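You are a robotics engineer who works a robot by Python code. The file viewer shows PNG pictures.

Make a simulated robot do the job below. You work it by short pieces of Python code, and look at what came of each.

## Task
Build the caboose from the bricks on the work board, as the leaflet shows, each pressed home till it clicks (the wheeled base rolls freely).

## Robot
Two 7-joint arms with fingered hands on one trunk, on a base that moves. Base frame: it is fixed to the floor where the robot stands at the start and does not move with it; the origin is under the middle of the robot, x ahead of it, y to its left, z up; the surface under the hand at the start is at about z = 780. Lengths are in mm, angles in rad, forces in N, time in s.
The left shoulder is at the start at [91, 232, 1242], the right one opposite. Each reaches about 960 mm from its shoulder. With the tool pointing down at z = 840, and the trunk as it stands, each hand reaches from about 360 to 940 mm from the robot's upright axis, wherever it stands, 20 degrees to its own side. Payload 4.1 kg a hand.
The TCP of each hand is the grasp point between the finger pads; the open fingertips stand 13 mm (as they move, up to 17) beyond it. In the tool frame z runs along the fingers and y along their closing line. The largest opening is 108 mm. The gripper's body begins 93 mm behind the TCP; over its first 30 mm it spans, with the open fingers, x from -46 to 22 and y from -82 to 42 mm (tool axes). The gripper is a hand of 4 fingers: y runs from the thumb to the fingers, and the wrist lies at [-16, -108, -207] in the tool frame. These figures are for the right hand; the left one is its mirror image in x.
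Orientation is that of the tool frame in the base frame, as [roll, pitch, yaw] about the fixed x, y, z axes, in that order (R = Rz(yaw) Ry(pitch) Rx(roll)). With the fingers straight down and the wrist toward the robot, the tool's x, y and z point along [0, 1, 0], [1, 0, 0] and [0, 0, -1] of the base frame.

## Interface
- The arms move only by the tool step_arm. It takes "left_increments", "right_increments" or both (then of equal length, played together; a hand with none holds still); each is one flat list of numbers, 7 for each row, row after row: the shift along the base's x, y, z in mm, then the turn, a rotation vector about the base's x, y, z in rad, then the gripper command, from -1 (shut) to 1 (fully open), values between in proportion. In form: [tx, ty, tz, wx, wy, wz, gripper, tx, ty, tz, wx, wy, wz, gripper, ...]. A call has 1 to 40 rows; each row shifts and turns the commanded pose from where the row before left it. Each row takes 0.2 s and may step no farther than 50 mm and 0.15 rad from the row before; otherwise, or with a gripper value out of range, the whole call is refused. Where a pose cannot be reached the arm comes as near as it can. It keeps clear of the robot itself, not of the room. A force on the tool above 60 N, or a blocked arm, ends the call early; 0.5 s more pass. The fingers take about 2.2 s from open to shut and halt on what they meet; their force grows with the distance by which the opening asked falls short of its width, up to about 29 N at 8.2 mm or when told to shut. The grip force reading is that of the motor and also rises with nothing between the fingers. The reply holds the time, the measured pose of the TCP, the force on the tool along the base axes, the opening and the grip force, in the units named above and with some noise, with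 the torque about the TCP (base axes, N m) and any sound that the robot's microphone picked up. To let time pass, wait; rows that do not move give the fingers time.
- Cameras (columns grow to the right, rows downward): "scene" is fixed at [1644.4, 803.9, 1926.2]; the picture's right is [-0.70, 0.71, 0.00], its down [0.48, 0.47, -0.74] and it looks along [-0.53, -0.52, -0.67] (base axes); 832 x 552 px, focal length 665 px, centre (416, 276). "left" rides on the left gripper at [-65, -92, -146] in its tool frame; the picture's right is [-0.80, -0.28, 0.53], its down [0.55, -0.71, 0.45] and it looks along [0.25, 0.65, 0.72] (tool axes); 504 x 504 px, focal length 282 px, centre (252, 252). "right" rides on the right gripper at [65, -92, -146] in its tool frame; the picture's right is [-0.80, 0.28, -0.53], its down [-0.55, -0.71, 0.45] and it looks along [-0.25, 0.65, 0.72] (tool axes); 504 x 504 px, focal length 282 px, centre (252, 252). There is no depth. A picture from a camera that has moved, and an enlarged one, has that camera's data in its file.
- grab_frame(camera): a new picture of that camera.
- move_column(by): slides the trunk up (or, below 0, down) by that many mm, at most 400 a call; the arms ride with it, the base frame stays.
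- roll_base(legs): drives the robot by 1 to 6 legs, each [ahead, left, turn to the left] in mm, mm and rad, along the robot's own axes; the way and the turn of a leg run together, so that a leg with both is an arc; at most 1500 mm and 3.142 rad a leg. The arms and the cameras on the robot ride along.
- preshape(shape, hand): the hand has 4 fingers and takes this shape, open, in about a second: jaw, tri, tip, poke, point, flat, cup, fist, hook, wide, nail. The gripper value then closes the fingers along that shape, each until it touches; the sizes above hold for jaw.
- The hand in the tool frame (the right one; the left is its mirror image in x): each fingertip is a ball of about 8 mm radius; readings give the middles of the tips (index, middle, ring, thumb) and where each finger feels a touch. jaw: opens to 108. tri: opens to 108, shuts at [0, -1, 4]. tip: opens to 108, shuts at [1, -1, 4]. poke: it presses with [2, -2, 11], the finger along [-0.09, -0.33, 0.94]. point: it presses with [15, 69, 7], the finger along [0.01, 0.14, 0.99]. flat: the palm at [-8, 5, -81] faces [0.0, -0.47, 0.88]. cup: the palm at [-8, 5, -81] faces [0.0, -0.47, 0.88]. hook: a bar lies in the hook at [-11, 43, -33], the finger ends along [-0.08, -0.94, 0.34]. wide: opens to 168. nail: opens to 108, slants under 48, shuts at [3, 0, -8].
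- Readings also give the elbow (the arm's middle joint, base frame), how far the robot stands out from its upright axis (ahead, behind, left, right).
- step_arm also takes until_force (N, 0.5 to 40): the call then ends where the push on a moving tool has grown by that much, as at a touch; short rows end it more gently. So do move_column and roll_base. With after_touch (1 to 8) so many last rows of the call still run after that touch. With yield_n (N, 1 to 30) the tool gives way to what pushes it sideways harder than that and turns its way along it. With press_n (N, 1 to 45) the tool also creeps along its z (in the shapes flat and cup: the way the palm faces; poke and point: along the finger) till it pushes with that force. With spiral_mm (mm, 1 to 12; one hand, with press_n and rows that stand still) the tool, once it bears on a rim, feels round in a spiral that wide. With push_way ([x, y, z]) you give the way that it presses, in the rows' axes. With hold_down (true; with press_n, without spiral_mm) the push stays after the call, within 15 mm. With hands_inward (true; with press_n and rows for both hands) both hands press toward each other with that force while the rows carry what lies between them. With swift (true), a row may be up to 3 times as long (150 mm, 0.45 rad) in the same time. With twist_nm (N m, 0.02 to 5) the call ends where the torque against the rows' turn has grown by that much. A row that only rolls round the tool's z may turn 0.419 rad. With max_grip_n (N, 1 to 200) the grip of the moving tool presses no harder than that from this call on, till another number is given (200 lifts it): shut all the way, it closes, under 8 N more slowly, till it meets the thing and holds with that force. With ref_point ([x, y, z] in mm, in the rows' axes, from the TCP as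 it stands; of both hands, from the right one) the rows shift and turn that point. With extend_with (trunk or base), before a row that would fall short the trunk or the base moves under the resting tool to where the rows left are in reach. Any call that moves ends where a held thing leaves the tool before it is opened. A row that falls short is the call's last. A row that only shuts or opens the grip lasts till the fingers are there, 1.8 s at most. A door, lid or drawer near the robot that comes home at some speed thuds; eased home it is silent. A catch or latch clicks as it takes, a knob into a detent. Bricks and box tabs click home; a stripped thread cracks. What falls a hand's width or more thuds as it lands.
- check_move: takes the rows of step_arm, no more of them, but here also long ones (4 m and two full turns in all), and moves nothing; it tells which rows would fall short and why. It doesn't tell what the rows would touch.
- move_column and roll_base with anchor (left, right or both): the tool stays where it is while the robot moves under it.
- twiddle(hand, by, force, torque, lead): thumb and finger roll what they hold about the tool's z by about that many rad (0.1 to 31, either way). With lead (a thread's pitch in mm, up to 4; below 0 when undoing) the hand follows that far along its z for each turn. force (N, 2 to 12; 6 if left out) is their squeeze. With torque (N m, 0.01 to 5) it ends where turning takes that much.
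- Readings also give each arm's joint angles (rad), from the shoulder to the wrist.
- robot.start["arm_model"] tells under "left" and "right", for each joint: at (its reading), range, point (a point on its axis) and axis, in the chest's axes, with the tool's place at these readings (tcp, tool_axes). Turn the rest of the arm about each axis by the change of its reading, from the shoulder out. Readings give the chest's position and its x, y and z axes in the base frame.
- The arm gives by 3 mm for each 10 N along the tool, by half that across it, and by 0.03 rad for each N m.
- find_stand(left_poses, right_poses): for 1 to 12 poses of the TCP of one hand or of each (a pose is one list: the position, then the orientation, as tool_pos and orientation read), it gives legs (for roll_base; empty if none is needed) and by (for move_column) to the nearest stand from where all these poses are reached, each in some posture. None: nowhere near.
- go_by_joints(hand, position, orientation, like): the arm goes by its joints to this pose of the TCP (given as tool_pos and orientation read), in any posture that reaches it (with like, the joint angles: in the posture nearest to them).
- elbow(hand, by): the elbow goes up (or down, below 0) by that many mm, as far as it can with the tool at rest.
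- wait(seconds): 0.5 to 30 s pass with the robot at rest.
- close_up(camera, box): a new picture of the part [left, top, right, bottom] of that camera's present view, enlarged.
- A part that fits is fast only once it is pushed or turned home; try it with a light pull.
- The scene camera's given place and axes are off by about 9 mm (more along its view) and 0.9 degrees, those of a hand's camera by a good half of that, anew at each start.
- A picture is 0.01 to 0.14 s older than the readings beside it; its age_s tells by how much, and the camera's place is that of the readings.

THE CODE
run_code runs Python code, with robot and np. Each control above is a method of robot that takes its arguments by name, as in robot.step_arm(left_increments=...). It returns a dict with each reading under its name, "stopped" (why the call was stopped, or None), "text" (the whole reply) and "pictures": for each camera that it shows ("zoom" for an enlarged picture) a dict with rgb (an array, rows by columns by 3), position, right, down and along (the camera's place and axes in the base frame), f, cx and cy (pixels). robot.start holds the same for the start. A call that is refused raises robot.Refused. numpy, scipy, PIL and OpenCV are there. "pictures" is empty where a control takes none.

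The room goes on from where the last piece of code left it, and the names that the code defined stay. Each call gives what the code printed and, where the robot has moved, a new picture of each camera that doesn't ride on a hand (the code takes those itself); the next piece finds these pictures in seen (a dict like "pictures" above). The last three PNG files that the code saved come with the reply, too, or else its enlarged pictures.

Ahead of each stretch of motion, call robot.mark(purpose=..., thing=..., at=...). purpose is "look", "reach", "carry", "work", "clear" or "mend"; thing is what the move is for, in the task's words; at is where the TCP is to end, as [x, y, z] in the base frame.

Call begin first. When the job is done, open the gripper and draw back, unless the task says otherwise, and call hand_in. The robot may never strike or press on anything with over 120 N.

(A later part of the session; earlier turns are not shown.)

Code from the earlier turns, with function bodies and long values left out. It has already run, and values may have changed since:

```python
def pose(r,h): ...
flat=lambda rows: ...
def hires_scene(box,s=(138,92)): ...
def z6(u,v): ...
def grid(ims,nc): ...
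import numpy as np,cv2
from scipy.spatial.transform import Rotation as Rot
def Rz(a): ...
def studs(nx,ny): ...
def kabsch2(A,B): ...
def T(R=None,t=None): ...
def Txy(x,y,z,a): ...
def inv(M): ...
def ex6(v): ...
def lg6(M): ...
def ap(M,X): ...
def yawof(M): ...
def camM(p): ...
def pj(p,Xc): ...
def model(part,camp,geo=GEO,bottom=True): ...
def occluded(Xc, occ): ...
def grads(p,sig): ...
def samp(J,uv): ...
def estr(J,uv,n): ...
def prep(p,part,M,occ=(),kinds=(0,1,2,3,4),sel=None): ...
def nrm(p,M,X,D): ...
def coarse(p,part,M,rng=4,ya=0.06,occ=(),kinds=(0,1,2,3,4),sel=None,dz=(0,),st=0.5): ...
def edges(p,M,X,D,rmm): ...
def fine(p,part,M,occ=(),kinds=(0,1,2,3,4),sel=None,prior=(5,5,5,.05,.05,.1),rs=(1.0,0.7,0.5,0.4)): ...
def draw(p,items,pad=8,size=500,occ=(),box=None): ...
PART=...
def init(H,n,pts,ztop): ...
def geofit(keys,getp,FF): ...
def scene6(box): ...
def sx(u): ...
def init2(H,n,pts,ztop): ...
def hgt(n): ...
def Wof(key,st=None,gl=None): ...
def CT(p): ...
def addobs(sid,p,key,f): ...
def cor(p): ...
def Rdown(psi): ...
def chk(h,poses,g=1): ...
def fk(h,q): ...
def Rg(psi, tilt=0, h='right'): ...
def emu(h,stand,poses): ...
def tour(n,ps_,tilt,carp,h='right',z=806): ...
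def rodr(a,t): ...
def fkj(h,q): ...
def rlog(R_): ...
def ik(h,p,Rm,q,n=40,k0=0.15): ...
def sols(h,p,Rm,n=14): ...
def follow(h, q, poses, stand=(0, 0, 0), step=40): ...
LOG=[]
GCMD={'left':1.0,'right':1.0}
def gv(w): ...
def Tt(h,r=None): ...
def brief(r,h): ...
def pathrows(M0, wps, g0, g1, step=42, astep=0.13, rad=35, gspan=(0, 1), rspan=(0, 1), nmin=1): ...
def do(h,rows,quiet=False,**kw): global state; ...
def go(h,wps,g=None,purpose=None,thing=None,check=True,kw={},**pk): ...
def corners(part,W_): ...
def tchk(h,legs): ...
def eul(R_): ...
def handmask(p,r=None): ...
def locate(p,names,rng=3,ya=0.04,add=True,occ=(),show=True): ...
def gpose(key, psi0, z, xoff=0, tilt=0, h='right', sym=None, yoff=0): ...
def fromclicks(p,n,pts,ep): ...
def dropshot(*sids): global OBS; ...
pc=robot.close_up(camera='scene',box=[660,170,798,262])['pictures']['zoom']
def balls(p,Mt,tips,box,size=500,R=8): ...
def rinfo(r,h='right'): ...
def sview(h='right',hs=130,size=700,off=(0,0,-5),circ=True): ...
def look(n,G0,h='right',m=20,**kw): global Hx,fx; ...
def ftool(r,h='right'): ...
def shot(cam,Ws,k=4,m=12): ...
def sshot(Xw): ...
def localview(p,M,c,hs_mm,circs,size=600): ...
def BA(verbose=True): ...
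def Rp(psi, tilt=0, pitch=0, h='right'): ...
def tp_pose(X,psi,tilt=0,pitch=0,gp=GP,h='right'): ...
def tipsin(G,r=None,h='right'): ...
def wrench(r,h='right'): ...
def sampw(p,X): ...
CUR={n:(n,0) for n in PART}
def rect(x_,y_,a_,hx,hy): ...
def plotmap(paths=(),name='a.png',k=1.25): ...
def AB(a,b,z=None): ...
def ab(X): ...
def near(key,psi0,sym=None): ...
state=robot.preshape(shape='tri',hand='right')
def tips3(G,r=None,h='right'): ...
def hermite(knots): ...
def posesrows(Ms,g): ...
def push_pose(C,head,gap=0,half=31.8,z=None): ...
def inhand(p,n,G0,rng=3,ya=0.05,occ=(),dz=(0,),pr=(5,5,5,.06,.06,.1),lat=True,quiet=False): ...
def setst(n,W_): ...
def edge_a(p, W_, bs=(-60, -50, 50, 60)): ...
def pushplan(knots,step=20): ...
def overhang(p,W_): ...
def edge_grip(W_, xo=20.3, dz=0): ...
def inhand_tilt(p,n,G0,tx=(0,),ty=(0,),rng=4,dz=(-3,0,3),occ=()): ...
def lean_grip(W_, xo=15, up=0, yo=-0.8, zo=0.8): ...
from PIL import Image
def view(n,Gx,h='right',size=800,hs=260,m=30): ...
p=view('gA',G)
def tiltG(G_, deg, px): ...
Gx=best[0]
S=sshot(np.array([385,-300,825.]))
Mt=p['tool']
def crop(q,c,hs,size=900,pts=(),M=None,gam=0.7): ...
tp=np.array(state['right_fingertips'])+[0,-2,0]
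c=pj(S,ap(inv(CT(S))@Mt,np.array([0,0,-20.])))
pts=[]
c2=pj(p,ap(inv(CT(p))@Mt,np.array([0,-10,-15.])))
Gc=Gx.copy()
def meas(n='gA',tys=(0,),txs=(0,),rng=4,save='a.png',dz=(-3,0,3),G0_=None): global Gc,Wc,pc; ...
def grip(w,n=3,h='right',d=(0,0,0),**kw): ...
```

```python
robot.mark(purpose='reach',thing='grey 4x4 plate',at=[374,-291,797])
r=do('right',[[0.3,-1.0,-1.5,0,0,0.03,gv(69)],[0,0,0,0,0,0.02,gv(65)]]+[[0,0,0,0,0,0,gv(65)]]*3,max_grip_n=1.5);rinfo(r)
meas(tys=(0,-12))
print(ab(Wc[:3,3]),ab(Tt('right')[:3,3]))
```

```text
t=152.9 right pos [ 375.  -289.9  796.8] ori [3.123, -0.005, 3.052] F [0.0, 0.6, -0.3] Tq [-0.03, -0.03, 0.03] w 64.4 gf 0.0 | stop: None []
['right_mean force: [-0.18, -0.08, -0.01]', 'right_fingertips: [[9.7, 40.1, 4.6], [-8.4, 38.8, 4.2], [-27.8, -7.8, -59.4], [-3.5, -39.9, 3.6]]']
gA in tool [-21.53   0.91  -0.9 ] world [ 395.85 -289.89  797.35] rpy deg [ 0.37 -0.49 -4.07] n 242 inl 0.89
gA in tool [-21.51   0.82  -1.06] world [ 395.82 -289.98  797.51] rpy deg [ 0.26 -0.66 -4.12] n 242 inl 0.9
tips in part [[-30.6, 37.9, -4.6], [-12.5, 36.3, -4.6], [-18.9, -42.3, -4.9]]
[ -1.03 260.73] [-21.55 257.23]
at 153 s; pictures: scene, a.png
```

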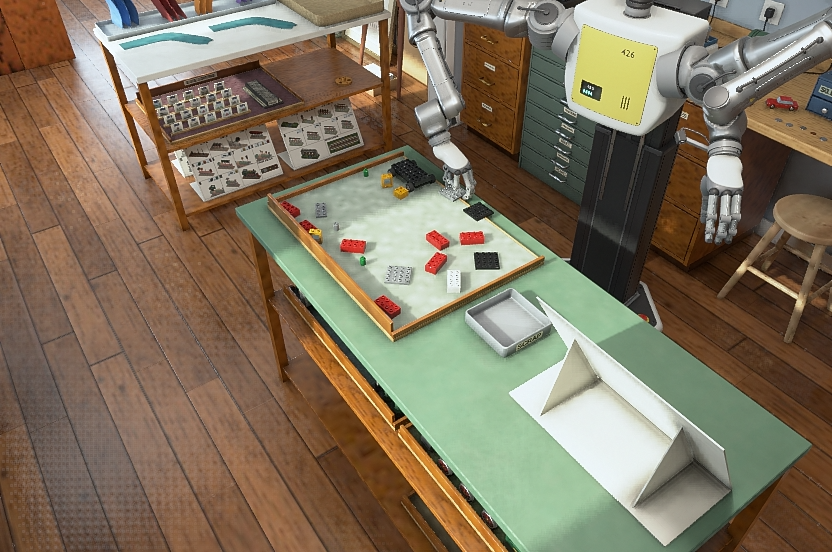

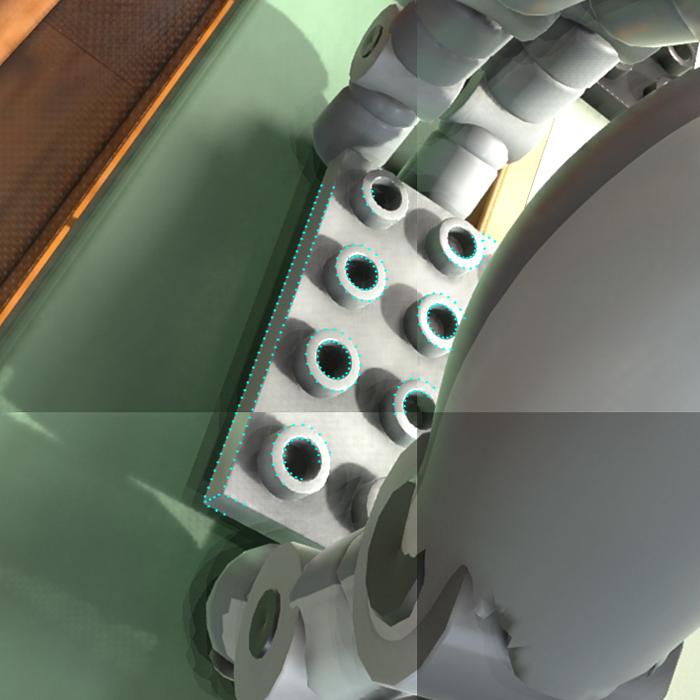

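```python
r=do('right',[[0.7,0.5,0,0,0,0.0,gv(61.5)]]+[[0,0,0,0,0,0,gv(61.5)]]*3,max_grip_n=1.5);rinfo(r)
meas(tys=(0,-12))
print(ab(Wc[:3,3]),ab(Tt('right')[:3,3]))
```

```text
t=154.2 right pos [ 375.4 -289.4  796.2] ori [3.123, -0.005, 3.05] F [0.0, 0.7, 0.6] Tq [-0.03, -0.01, -0.01] w 61.3 gf 0.5 | stop: None []
['right_mean force: [-0.78, 0.69, 0.82]', 'right_fingertips: [[9.8, 39.1, 3.3], [-9.0, 38.6, 4.4], [-26.9, -7.4, -62.7], [-4.9, -37.5, 2.7]]']
gA in tool [-20.25   1.05  -1.45] world [ 395.19 -290.09  796.61] rpy deg [-0.03 -5.53 -3.58] n 262 inl 0.89
gA in tool [-20.25   1.04  -1.49] world [ 395.2  -290.1   796.65] rpy deg [-0.07 -5.66 -3.59] n 262 inl 0.89
tips in part [[-29.2, 37.0, -1.1], [-10.6, 36.0, -4.1], [-17.0, -40.0, -3.2]]
[ -1.62 260.51] [-21.24 257.79]
at 154 s; pictures: scene, a.png
```

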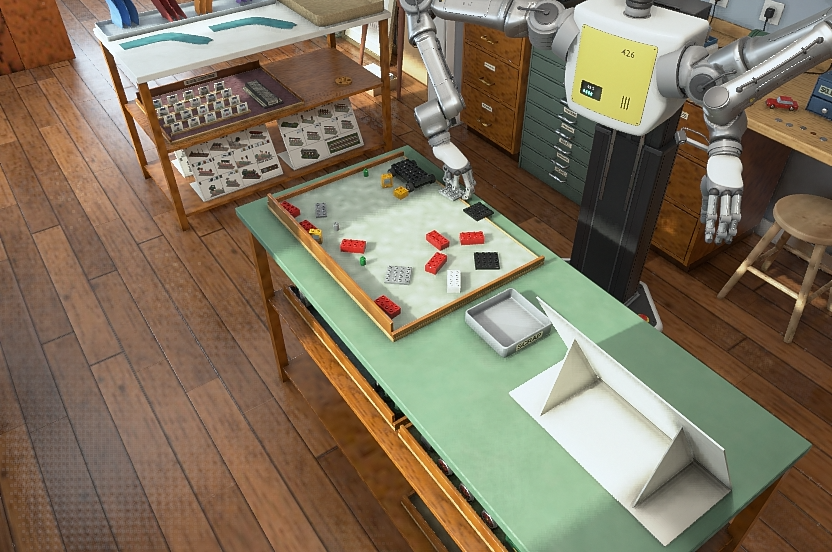

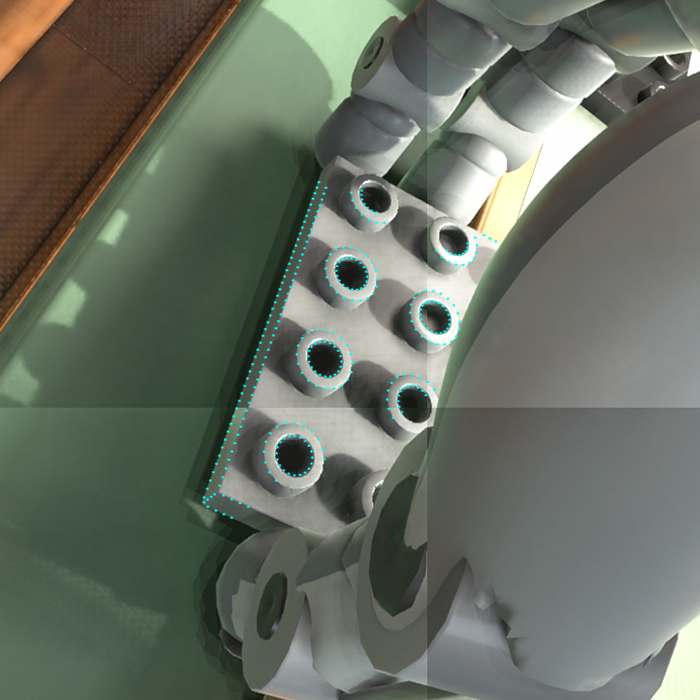

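```python
robot.mark(purpose='carry',thing='grey 4x4 plate',at=[375,-289,808])
r=do('right',[[0,0,4,0,0,0,gv(61.5)],[0,0,6,0,0,0,gv(61.5)]]);rinfo(r)
meas(tys=(0,12,24,36))
print(ab(Wc[:3,3]),ab(Tt('right')[:3,3]))
```

```text
t=155.0 right pos [ 374.8 -290.8  807. ] ori [3.123, -0.005, 3.052] F [0.0, -1.1, 0.2] Tq [-0.02, 0.03, -0.05] w 60.1 gf 0.9 | stop: None []
['right_fingertips: [[10.0, 38.2, 4.2], [-9.0, 38.1, 3.6], [-26.2, -8.6, -61.0], [-4.9, -37.5, 2.7]]']
gA in tool [-21.63   0.4    7.79] world [ 396.45 -290.41  797.92] rpy deg [ 0.06 -1.56 -2.27] n 296 inl 0.91
gA in tool [-21.64   0.43   7.85] world [ 396.46 -290.39  797.86] rpy deg [ 0.1  -1.46 -2.25] n 296 inl 0.91
gA in tool [-26.04   5.03  -2.08] world [ 401.3  -286.39  807.85] rpy deg [ 0.13 14.75 -2.46] n 124 inl 0.44
gA in tool [-23.99   3.46   4.82] world [ 399.1  -287.64  800.93] rpy deg [-1.83 26.86 -4.26] n 172 inl 0.27
tips in part [[-29.6, 37.3, 5.1], [-10.6, 36.2, 5.1], [-18.7, -39.0, 5.0]]
[ -0.32 260.41] [-21.59 256.3 ]
at 155 s; pictures: scene, a.png
```

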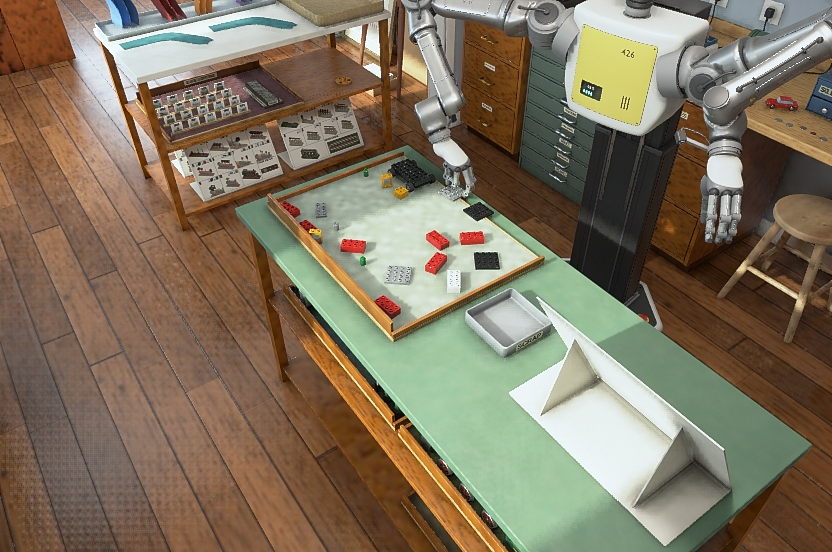

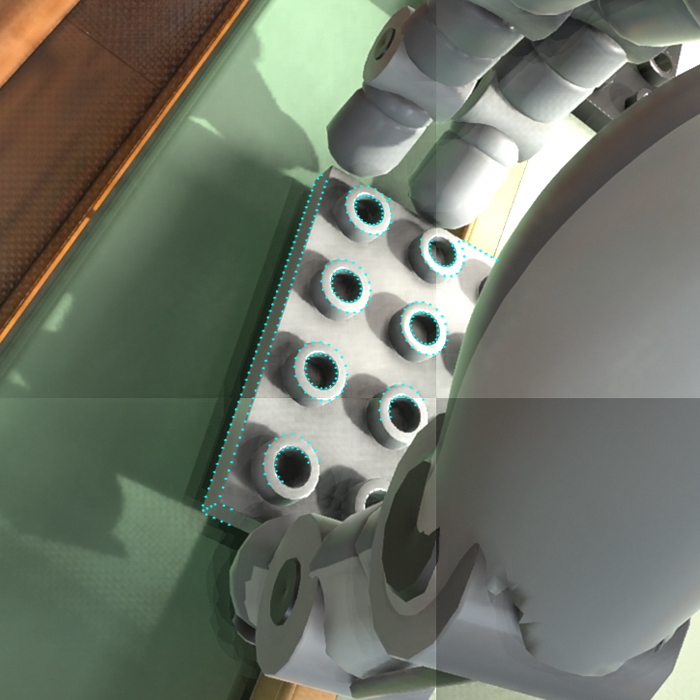

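```python
import re
for i,(h,rows,kw,t) in enumerate(LOG):
    d={l.split(':')[0]:l.split(':',1)[1].strip() for l in t.split('\n') if ':' in l}
    ex=[l for l in t.split('\n') if re.search('touch|feel|stop|slip|leaves|sound|squeez',l,re.I)]
    print(i,d.get('time'),d.get(h+'_shape'),'z',d.get(h+'_tool_pos'),'ask',round((rows[-1][6]+1)*54,1),'w',d.get(h+'_grip_width'),'gf',d.get(h+'_grip_force'),'F',d.get(h+'_wrist_force'),kw,ex)
```

```text
0 10.3 tri z [596.8, -502.6, 815.9] ask 78.0 w 77.4 gf 0.1 F [-0.3, 0.0, -0.3] {} []
1 12.3 tri z [597.9, -503.8, 804.3] ask 78.0 w 78.3 gf 0.0 F [0.7, -0.4, 6.9] {'until_force': 2} []
2 14.0 tri z [596.5, -502.7, 809.5] ask 0 w 6.7 gf 0.0 F [0.1, 1.5, 7.8] {} ['stopped in row 4 (right hand): the held thing left the tool; the commanded pose is now the measured one']
3 17.6 tri z [580.8, -466.2, 806.4] ask 76.0 w 77.9 gf 0.0 F [0.9, -0.3, -0.5] {} []
4 19.3 tri z [581.3, -465.3, 804.6] ask 0 w 60.3 gf 0.1 F [-0.2, -1.3, 7.3] {'press_n': 3, 'max_grip_n': 6} []
5 20.7 tri z [582.1, -466.6, 823.8] ask 0 w 31.5 gf 0.1 F [0.4, -0.3, 0.0] {} []
6 23.9 tri z [575.8, -459.0, 808.3] ask 74.0 w 71.5 gf 0.1 F [0.0, -0.1, 0.0] {'max_grip_n': 200} []
7 27.2 tri z [576.4, -458.9, 811.0] ask 0 w 29.7 gf 0.0 F [2.0, -1.4, 4.3] {'press_n': 3, 'max_grip_n': 5} []
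8 28.4 tri z [567.9, -448.5, 828.5] ask 45.0 w 43.3 gf 0.1 F [0.4, 0.3, 0.0] {'max_grip_n': 200} []
9 30.6 nail z [567.1, -448.7, 815.3] ask 70.0 w 71.5 gf 6.8 F [0.2, -0.6, 0.4] {} []
10 31.7 nail z [571.0, -446.6, 805.4] ask 70.0 w 70.1 gf 0.0 F [0.6, 0.7, -0.9] {} []
11 32.8 nail z [570.6, -446.5, 805.0] ask 70.0 w 70.1 gf 0.0 F [-0.7, 0.4, 0.4] {} []
12 33.9 nail z [569.5, -447.2, 803.6] ask 70.0 w 70.1 gf 0.0 F [-0.1, 1.4, 6.4] {} []
13 35.0 nail z [570.6, -448.4, 804.1] ask 70.0 w 70.1 gf 0.1 F [-1.8, -1.0, 9.0] {} []
14 36.9 nail z [570.1, -447.4, 802.6] ask 58.0 w 58.2 gf 6.0 F [2.0, 0.0, 4.0] {'max_grip_n': 8} ['right_touch: [[-1.8, 28.3, 4.6], -, -, -]']
15 37.8 nail z [569.0, -447.2, 809.7] ask 70.0 w 67.7 gf 0.0 F [-0.2, 0.7, 0.0] {} []
16 41.4 tip z [569.8, -446.1, 805.3] ask 70.0 w 69.4 gf 0.1 F [0.2, -0.4, 6.4] {'max_grip_n': 200} []
17 43.2 tip z [570.0, -445.0, 806.5] ask 58.0 w 57.1 gf 0.5 F [-0.5, 0.5, 10.5] {'max_grip_n': 8} []
18 44.5 tip z [568.8, -446.0, 807.0] ask 54.0 w 48.0 gf 1.1 F [0.2, -2.0, 6.4] {'max_grip_n': 8} []
19 46.0 tip z [570.1, -444.8, 805.9] ask 42.0 w 39.6 gf 0.7 F [0.0, 0.2, 7.0] {'max_grip_n': 8} []
20 47.4 tip z [569.8, -445.4, 807.3] ask 42.0 w 41.9 gf 0.1 F [1.8, 0.7, 2.3] {} ['stopped in row 5 (right hand): the held thing left the tool; the commanded pose is now the measured one']
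21 64.0 tip z [571.1, -451.0, 815.7] ask 108 w 99.3 gf 0.1 F [1.0, 1.7, 5.9] {'max_grip_n': 200} ['right_touch: [[-0.5, 59.5, 4.6], -, -, -]']
22 69.8 tip z [571.9, -452.3, 821.9] ask 108 w 99.4 gf 0.1 F [-0.2, -0.2, 4.4] {} ['right_touch: [[-2.6, 63.0, 3.9], -, -, -]']
23 77.2 tri z [582.1, -474.9, 831.3] ask 54.0 w 52.3 gf 0.0 F [0.6, -0.2, 0.1] {'max_grip_n': 200} []
24 80.5 tri z [597.2, -479.8, 827.8] ask 108.0 w 106.1 gf 0.1 F [-0.5, 0.6, 0.2] {} []
25 82.9 tip z [594.9, -480.9, 811.8] ask 74.0 w 68.1 gf 0.2 F [0.4, 0.5, -0.1] {} []
26 84.8 tip z [597.7, -483.1, 801.5] ask 74.0 w 67.3 gf 0.1 F [-0.1, 0.2, 2.0] {} []
27 86.5 tip z [596.9, -481.6, 804.5] ask 58.0 w 54.4 gf 1.2 F [1.2, 0.2, 11.8] {'max_grip_n': 6} []
28 88.9 tip z [599.3, -481.6, 805.7] ask 70.0 w 70.0 gf 0.1 F [-0.2, 0.2, 0.1] {'max_grip_n': 3} []
29 90.9 tip z [599.3, -481.6, 805.7] ask 62.0 w 64.0 gf 0.1 F [0.6, -0.6, -1.2] {'max_grip_n': 3} []
30 92.6 tip z [596.3, -481.5, 802.3] ask 62.0 w 62.0 gf 0.4 F [4.0, -0.9, 17.4] {'max_grip_n': 3} ['right_touch: [-, -, -, [-0.1, -41.4, 12.2]]']
31 94.2 tip z [594.0, -483.8, 809.8] ask 62.0 w 63.4 gf 0.0 F [-0.2, 0.2, -0.2] {'max_grip_n': 3} []
32 96.5 tip z [594.2, -484.1, 803.1] ask 59.0 w 47.7 gf 4.2 F [1.3, 0.1, 13.9] {'max_grip_n': 200} ['right_touch: [[0.8, 30.0, 8.8], -, -, [0.5, -28.8, 4.3]]']
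33 98.4 tip z [594.4, -483.5, 817.1] ask 80.0 w 77.3 gf 0.0 F [0.1, -0.3, -0.2] {'max_grip_n': 3} []
34 103.1 tip z [633.0, -358.8, 839.9] ask 108.0 w 101.2 gf 0.0 F [1.2, -0.2, -0.4] {'max_grip_n': 200} []
35 105.7 tri z [634.6, -356.8, 812.7] ask 78.0 w 77.7 gf 0.0 F [-0.2, 0.1, 0.3] {} []
36 108.4 tri z [634.2, -359.5, 804.9] ask 60.0 w 60.5 gf 0.0 F [-0.1, 0.0, 2.1] {'max_grip_n': 2} []
37 109.8 tri z [589.9, -331.0, 804.2] ask 60.0 w 60.5 gf 0.0 F [1.7, -0.2, 2.3] {'max_grip_n': 2} []
38 112.4 tri z [660.3, -357.9, 806.6] ask 30.0 w 28.7 gf 0.2 F [0.2, -0.4, -0.6] {'max_grip_n': 200} []
39 116.1 tri z [562.7, -297.7, 805.3] ask 30.0 w 28.7 gf 0.1 F [0.7, -0.4, 1.6] {} []
40 119.9 tri z [498.3, -180.1, 807.3] ask 30.0 w 28.7 gf 0.0 F [1.1, 0.3, 3.1] {} []
41 121.7 tri z [460.9, -183.9, 807.8] ask 30.0 w 28.5 gf 0.1 F [0.9, -0.4, 2.4] {} []
42 122.8 tri z [453.8, -183.4, 807.0] ask 30.0 w 28.8 gf 0.1 F [0.9, -0.2, 1.4] {} []
43 126.1 tri z [613.8, -527.7, 807.1] ask 30.0 w 28.4 gf 0.1 F [-0.2, -0.2, -0.1] {} []
44 129.3 tri z [596.6, -391.8, 807.8] ask 30.0 w 28.6 gf 0.2 F [-0.7, -0.4, 1.1] {} []
45 133.1 tri z [446.1, -286.9, 805.6] ask 30.0 w 28.6 gf 0.0 F [1.6, 0.1, 1.3] {} []
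46 134.1 tri z [435.4, -293.8, 806.5] ask 30.0 w 28.6 gf 0.1 F [0.9, -0.8, 1.7] {} []
47 135.0 tri z [434.2, -294.1, 805.8] ask 30.0 w 28.6 gf 0.1 F [1.2, 0.0, 1.0] {} []
48 137.1 tri z [372.2, -288.2, 811.5] ask 76.0 w 75.1 gf 0.2 F [-0.6, -0.1, 0.1] {} []
49 139.9 tri z [373.9, -290.1, 801.6] ask 58.0 w 53.9 gf 1.5 F [-4.6, 1.6, 6.7] {'max_grip_n': 4} []
50 142.2 tri z [399.9, -292.6, 822.6] ask 80.0 w 79.4 gf 0.0 F [0.4, 0.8, 1.3] {'max_grip_n': 4} []
51 144.2 tri z [376.0, -289.7, 803.7] ask 80.0 w 79.2 gf 0.0 F [-2.5, 1.2, 16.8] {} []
52 145.6 tri z [372.2, -289.4, 796.5] ask 80.0 w 79.3 gf 0.0 F [-0.1, -0.3, -0.8] {} []
53 148.7 tri z [373.4, -289.9, 801.9] ask 58.0 w 55.0 gf 2.2 F [-4.8, 0.1, 11.5] {'max_grip_n': 4} []
54 150.5 tri z [373.8, -290.0, 798.6] ask 62.0 w 61.7 gf 0.0 F [0.5, 0.9, -0.3] {} []
55 151.8 tri z [373.9, -290.2, 798.4] ask 69.0 w 67.6 gf 0.1 F [0.4, 0.7, 0.6] {} []
56 152.9 tri z [375.0, -289.9, 796.8] ask 65.0 w 64.4 gf 0.0 F [0.0, 0.6, -0.3] {'max_grip_n': 1.5} []
57 154.2 tri z [375.4, -289.4, 796.2] ask 61.5 w 61.3 gf 0.5 F [0.0, 0.7, 0.6] {'max_grip_n': 1.5} []
58 155.0 tri z [374.8, -290.8, 807.0] ask 61.5 w 60.1 gf 0.9 F [0.0, -1.1, 0.2] {} []
at 155 s; pictures: none, as the robot has not moved
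```

```python
robot.mark(purpose='reach',thing='grey 4x4 plate',at=[375,-290,796.5])
r=do('right',[[0,0.5,-2,0,0,0,gv(68)],[0,0.5,-5,0,0,0,gv(68)],[0,0,-3.3,0,0,0,gv(68)],[0,0,0,0,0,0,gv(68)]],max_grip_n=12);rinfo(r)
meas(tys=(0,),G0_=T(None,[0,0,-9.5])@Gc)
```

```text
t=156.0 right pos [ 374.9 -289.4  796.5] ori [3.126, -0.005, 3.05] F [-2.0, 0.6, 0.3] Tq [-0.07, -0.03, -0.04] w 67.1 gf 0.1 | stop: None []
['right_fingertips: [[10.5, 41.1, 4.2], [-9.0, 40.5, 4.0], [-27.3, -7.1, -60.3], [-4.0, -42.1, 3.1]]']
gA in tool [-20.86  -0.52  -1.16] world [ 396.19 -290.82  797.39] rpy deg [ 0.37 -0.41 -2.61] n 271 inl 0.92
tips in part [[-29.5, 41.1, -4.7], [-10.0, 39.6, -4.7], [-19.0, -42.7, -4.4]]
at 156 s; pictures: scene, a.png
```

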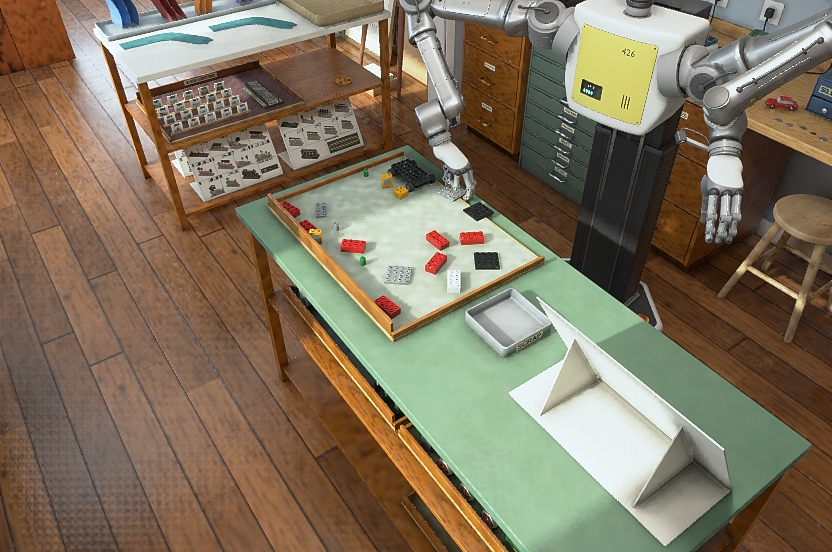

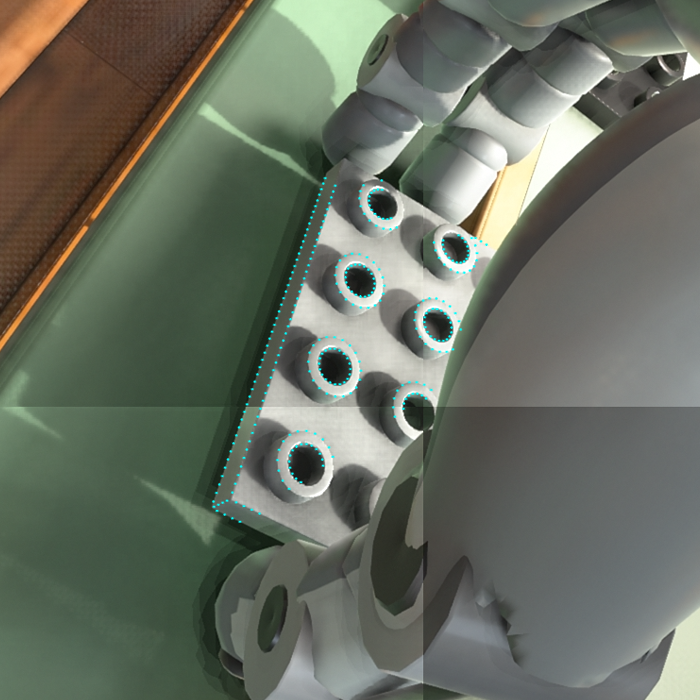

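```python
robot.mark(purpose='carry',thing='grey 4x4 plate',at=[375,-289,808])
g=gv(54)
r=do('right',[[-0.4,0,0.3,0,0,0,g],[0,0,0.4,0,0,0,g],[0,0,1.5,0,0,0,g],[0,0,4,0,0,0,g],[0,0,6,0,0,0,g]],max_grip_n=12);rinfo(r)
meas(tys=(0,12,24,-12),dz=(-4,0,4,8,12))
```

```text
t=157.9 right pos [ 375.4 -289.6  809.1] ori [3.124, -0.005, 3.05] F [-0.1, 0.1, -0.5] Tq [0.03, -0.05, 0.02] w 53.9 gf 1.2 | stop: None []
['right_fingertips: [[10.5, 33.7, 4.0], [-9.2, 35.2, 4.8], [-27.0, -6.6, -67.4], [-3.3, -35.6, 3.1]]', 'right_touch: [[9.1, 30.8, 3.8], [-9.1, 32.3, 3.6], -, [-3.8, -32.1, 2.6]]']
gA in tool [-19.83   0.59  -1.58] world [ 395.74 -290.28  810.33] rpy deg [-0.22 -9.7  -2.72] n 220 inl 0.89
gA in tool [-24.02   4.19 -11.05] world [ 400.29 -287.25  819.84] rpy deg [ 2.11 14.29 -3.91] n 90 inl 0.43
gA in tool [-29.55  -3.36   3.85] world [ 405.04 -295.01  804.78] rpy deg [ 0.6  21.46 -5.7 ] n 110 inl 0.32
gA in tool [-19.62   0.21  -2.2 ] world [ 395.5  -290.64  810.95] rpy deg [-0.55 -9.94 -2.81] n 219 inl 0.87
tips in part [[-29.3, 32.5, 0.2], [-10.0, 33.2, -4.0], [-18.9, -37.3, -2.3]]
at 158 s; pictures: scene, a.png
```

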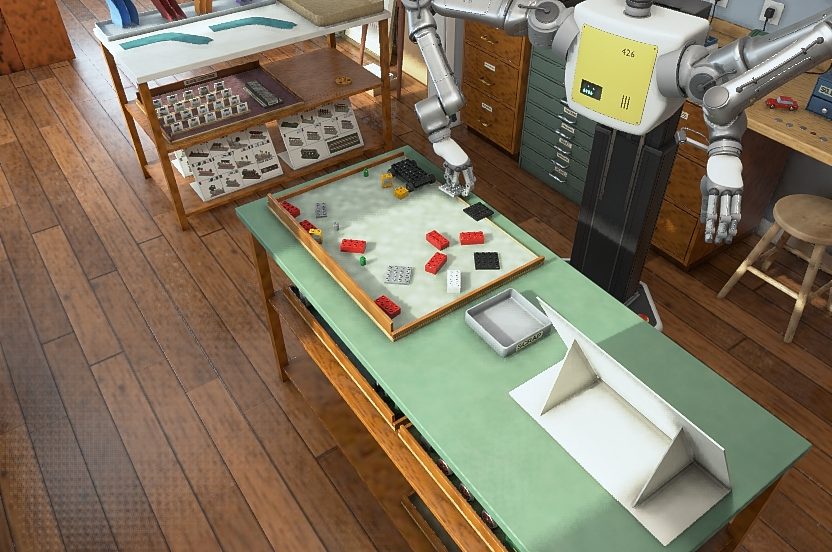

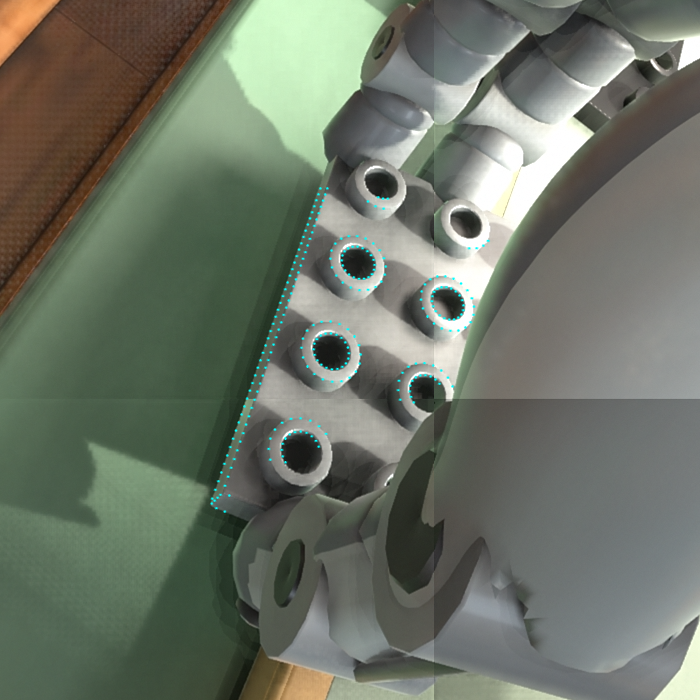

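```python
meas(tys=(0,),dz=(-2,0,2))
Wb=Wof(CUR['base']);print(np.round(Wb,3))
print(PART['base'] if len(str(PART['base']))<600 else type(PART['base']), PART['gA'] if len(str(PART['gA']))<600 else '')
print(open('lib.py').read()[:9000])
```

```text
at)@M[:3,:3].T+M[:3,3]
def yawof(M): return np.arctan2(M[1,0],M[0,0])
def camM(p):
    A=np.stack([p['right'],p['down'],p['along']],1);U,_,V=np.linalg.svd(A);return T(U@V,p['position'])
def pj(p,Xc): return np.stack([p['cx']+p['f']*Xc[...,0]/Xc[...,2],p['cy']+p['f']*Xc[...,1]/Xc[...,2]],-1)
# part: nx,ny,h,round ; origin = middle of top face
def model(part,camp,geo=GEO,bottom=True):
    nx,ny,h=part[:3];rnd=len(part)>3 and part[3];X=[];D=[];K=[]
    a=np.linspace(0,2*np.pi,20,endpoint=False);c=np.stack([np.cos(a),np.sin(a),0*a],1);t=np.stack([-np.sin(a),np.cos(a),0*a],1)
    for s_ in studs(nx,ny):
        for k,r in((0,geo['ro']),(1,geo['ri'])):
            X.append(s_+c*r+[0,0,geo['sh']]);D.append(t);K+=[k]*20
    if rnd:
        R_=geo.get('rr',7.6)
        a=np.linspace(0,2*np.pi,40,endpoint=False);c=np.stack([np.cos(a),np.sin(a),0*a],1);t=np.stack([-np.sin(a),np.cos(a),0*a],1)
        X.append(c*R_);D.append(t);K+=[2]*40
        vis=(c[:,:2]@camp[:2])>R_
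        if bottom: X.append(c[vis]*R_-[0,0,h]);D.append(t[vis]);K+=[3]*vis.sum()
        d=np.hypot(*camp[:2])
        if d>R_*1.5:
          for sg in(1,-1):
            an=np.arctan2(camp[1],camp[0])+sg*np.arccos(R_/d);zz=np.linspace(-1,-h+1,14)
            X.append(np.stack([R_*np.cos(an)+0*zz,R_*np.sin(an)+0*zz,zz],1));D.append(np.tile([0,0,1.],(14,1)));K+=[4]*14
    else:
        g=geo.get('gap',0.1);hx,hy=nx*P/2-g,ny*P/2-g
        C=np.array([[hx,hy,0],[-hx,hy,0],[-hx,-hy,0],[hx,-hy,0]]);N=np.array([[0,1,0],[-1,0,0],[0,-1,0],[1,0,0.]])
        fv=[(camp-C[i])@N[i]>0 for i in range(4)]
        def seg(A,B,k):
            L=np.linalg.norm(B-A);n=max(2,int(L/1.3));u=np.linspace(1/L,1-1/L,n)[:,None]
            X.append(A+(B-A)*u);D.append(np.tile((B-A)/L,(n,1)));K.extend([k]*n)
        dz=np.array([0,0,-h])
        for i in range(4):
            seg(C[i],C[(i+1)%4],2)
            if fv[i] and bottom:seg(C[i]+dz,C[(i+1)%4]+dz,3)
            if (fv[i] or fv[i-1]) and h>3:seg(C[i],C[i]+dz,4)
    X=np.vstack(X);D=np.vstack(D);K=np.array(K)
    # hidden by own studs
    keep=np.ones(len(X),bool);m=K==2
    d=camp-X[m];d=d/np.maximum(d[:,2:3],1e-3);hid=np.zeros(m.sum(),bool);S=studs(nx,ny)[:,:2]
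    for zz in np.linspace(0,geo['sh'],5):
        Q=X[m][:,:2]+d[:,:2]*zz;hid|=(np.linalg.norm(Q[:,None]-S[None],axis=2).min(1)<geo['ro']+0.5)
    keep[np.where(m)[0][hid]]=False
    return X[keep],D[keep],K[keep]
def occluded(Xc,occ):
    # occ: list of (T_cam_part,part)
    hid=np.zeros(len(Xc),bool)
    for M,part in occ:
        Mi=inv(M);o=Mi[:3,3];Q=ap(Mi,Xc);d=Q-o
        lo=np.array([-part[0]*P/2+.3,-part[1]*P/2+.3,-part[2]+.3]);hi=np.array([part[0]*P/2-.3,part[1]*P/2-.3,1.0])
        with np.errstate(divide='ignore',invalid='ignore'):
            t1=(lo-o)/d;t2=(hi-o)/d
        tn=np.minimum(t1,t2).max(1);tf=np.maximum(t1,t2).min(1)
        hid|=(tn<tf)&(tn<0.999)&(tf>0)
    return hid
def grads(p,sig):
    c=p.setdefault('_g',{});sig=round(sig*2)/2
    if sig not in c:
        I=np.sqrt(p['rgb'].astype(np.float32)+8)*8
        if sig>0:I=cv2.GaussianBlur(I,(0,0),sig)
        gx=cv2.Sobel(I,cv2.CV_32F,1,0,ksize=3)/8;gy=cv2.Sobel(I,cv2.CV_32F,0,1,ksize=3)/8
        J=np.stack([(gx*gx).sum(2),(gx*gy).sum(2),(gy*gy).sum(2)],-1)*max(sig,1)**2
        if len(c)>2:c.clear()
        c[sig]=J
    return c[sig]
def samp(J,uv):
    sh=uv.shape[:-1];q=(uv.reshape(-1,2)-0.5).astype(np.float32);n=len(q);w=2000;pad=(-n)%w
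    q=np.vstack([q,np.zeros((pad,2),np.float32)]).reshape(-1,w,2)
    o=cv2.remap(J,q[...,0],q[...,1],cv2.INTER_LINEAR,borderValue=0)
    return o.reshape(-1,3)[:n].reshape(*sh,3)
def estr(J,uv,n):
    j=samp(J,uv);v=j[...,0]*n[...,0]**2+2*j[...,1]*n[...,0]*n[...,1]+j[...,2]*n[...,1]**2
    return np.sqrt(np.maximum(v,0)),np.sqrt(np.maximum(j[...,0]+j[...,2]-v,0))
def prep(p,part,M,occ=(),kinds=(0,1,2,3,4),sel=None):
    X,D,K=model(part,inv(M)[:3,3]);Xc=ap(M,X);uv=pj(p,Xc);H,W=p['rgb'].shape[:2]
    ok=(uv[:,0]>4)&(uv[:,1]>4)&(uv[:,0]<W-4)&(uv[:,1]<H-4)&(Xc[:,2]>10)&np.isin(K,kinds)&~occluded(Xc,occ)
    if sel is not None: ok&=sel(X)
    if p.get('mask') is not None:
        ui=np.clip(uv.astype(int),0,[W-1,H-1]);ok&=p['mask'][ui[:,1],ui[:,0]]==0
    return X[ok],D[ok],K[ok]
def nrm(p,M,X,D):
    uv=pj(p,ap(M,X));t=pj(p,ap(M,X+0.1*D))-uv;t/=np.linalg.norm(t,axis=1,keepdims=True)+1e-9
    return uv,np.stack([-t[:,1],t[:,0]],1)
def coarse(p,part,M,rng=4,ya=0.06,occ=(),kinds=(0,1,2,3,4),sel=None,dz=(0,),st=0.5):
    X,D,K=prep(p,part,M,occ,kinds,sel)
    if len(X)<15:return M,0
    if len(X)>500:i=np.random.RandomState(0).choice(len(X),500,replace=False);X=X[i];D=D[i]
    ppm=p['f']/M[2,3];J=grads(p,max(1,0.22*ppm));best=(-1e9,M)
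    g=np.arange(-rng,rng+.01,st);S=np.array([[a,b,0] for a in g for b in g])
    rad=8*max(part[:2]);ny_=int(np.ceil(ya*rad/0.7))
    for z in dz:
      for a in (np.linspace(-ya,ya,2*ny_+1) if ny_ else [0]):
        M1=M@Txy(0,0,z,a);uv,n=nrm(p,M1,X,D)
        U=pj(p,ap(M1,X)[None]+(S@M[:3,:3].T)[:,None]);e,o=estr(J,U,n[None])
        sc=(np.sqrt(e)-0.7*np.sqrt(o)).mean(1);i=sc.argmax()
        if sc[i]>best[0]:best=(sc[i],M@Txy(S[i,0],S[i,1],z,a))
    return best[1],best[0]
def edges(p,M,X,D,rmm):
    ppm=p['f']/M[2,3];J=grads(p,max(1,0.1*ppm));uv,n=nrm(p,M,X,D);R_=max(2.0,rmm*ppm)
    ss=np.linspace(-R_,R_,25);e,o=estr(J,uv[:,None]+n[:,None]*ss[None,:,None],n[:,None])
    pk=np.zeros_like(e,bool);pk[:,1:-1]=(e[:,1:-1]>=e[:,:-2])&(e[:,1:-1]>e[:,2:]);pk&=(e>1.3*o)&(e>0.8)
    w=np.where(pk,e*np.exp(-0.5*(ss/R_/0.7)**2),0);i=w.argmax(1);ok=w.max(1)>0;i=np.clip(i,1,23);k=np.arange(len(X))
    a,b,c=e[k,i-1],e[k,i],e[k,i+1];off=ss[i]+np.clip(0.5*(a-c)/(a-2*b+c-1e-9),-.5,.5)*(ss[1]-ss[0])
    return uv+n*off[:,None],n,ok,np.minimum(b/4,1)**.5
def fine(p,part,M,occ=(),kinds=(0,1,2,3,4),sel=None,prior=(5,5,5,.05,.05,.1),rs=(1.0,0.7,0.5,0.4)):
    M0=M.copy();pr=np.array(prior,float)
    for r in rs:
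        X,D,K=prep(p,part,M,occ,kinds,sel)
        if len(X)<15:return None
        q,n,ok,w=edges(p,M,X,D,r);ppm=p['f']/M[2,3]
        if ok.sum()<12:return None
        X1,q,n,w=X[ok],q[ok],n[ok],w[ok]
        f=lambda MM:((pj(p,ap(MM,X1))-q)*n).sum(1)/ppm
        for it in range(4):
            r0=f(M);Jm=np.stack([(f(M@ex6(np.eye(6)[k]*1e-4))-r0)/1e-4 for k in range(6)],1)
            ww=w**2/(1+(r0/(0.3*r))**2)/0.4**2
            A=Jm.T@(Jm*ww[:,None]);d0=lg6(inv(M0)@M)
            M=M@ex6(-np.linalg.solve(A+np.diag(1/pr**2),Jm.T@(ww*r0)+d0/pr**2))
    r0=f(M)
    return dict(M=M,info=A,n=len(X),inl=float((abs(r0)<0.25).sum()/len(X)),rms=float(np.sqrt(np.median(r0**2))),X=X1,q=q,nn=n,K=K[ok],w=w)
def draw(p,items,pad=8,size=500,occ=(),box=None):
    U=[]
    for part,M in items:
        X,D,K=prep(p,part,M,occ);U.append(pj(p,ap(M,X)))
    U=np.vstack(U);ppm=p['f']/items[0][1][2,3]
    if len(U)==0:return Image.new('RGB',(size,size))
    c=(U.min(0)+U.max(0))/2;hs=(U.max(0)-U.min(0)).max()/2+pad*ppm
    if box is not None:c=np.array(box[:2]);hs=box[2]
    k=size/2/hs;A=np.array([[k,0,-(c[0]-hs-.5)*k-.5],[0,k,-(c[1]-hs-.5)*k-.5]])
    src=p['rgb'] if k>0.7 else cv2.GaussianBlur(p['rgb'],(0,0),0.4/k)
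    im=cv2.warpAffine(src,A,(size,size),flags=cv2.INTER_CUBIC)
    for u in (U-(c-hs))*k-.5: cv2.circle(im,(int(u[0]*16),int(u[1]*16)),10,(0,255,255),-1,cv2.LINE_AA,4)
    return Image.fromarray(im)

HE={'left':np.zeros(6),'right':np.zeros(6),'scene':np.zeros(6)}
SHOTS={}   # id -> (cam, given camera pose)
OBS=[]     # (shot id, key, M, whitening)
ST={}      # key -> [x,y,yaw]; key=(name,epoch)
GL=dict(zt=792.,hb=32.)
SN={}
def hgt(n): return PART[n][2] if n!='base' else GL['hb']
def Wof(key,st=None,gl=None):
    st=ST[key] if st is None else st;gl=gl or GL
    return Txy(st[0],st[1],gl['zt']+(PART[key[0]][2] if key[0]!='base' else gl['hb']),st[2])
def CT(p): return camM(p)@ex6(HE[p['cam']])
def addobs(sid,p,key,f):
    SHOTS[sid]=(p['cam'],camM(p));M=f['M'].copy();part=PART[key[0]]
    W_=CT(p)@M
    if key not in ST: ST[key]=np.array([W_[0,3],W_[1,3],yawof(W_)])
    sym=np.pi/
at 158 s; pictures: a.png
```

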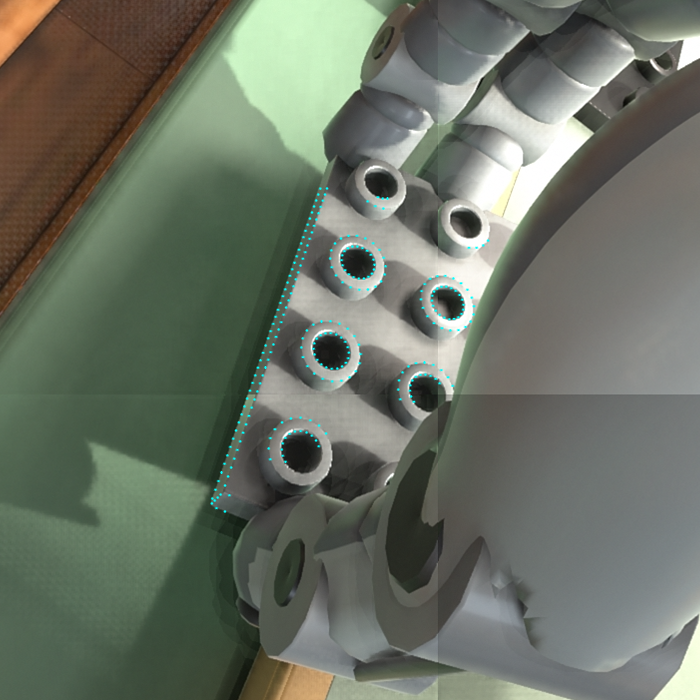

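```python
Wb=Wof(CUR['base']);print(PART['base'],PART['gA'],np.round(Wb[:3,3],1),np.degrees(yawof(Wb)))
print(np.round(Gc,3))
Wp=Wb@T(None,[-48,0,6.4+4.4+12])
Mt=Wp@inv(Gc);print(Mt[:3,3],eul(Mt) if 0 else Rot.from_matrix(Mt[:3,:3]).as_euler('xyz'))
P0=Tt('right')[:3,3]
rows=pathrows(Tt('right'),[P0+[4,0,42],Mt],GCMD['right'],GCMD['right'],rad=25,rspan=(0.15,1),astep=0.145)
print(len(rows));print(robot.check_move(right_increments=flat(rows))['text'])
```

```text
(8, 4, 12) (4, 4, 6.4) [ 429.3 -432.5  823.5] -100.10713007106791
[[ -0.98   0.04   0.18 -19.74]
 [  0.05   1.     0.02   0.45]
 [ -0.18   0.03  -0.98  -1.86]
 [  0.     0.     0.     1.  ]]
[ 441.68 -365.89  847.93] [ 3.12 -0.18  1.35]
16
every row is in reach
right fingertips at the last pose, as now bent (base frame): [[477.0, -363.0, 845.0], [474.0, -381.0, 841.0], [427.0, -401.0, 908.0], [407.0, -360.0, 842.0]]
at 158 s; pictures: scene
```

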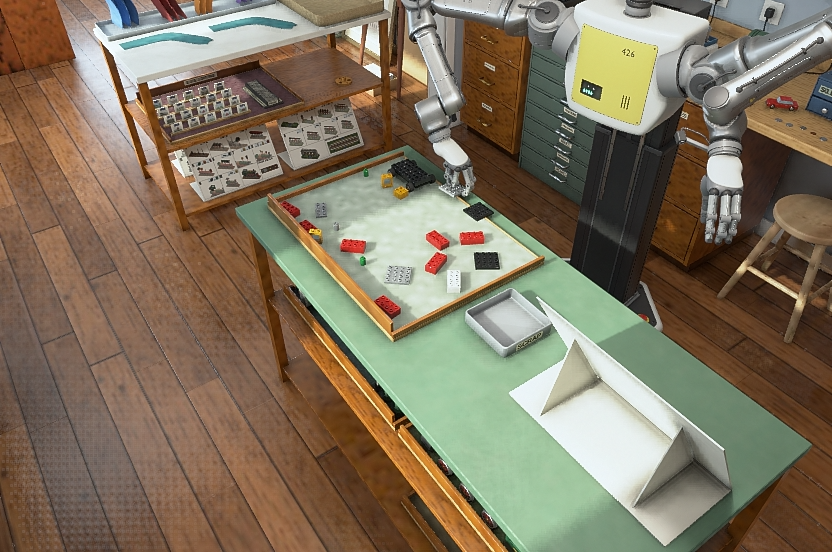

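```python
r=go('right',[P0+[4,0,42],Mt],None,'carry','grey 4x4 plate',rad=25,rspan=(0.15,1),astep=0.145);rinfo(r)
meas(tys=(0,8,-8),dz=(-3,0,3))
S=sshot(Wb[:3,3]+[5,30,10])
draw(S,[(PART['gA'],inv(CT(S))@Wc),(PART['base'],inv(CT(S))@Wb)],pad=25,size=900).save('b.png')
Image.fromarray(pc['full']['rgb']).resize((1008,1008)).save('c.png')
```

```text
t=161.5 right pos [ 442.4 -365.7  846.6] ori [3.129, -0.179, 1.352] F [0.4, 0.7, -0.9] Tq [0.03, 0.04, -0.01] w 54.4 gf 1.3 | stop: None []
   err [ 0.72  0.19 -1.33] [1.16 4.55 2.81] rows 16
['right_fingertips: [[8.9, 33.3, 3.9], [-9.1, 33.9, 5.3], [-25.8, -8.4, -62.6], [-2.2, -35.4, 3.4]]', 'right_touch: [[9.0, 30.5, 4.4], [-8.5, 31.7, 4.0], -, [-3.0, -32.1, 3.1]]']
gA in tool [-20.01   0.12  -0.93] world [ 439.16 -385.51  845.22] rpy deg [  0.25   1.95 -99.87] n 211 inl 0.93
gA in tool [-16.62  -4.46  -7.35] world [ 435.08 -382.34  852.07] rpy deg [ -3.82   4.18 -99.82] n 213 inl 0.64
gA in tool [-19.85  -0.77  -4.17] world [ 438.15 -385.72  848.42] rpy deg [ -1.08 -10.56 -99.46] n 211 inl 0.63
tips in part [[-27.7, 32.6, -0.2], [-10.1, 32.4, -4.2], [-20.1, -36.5, -2.2]]
at 162 s; pictures: scene, a.png, b.png, c.png
```

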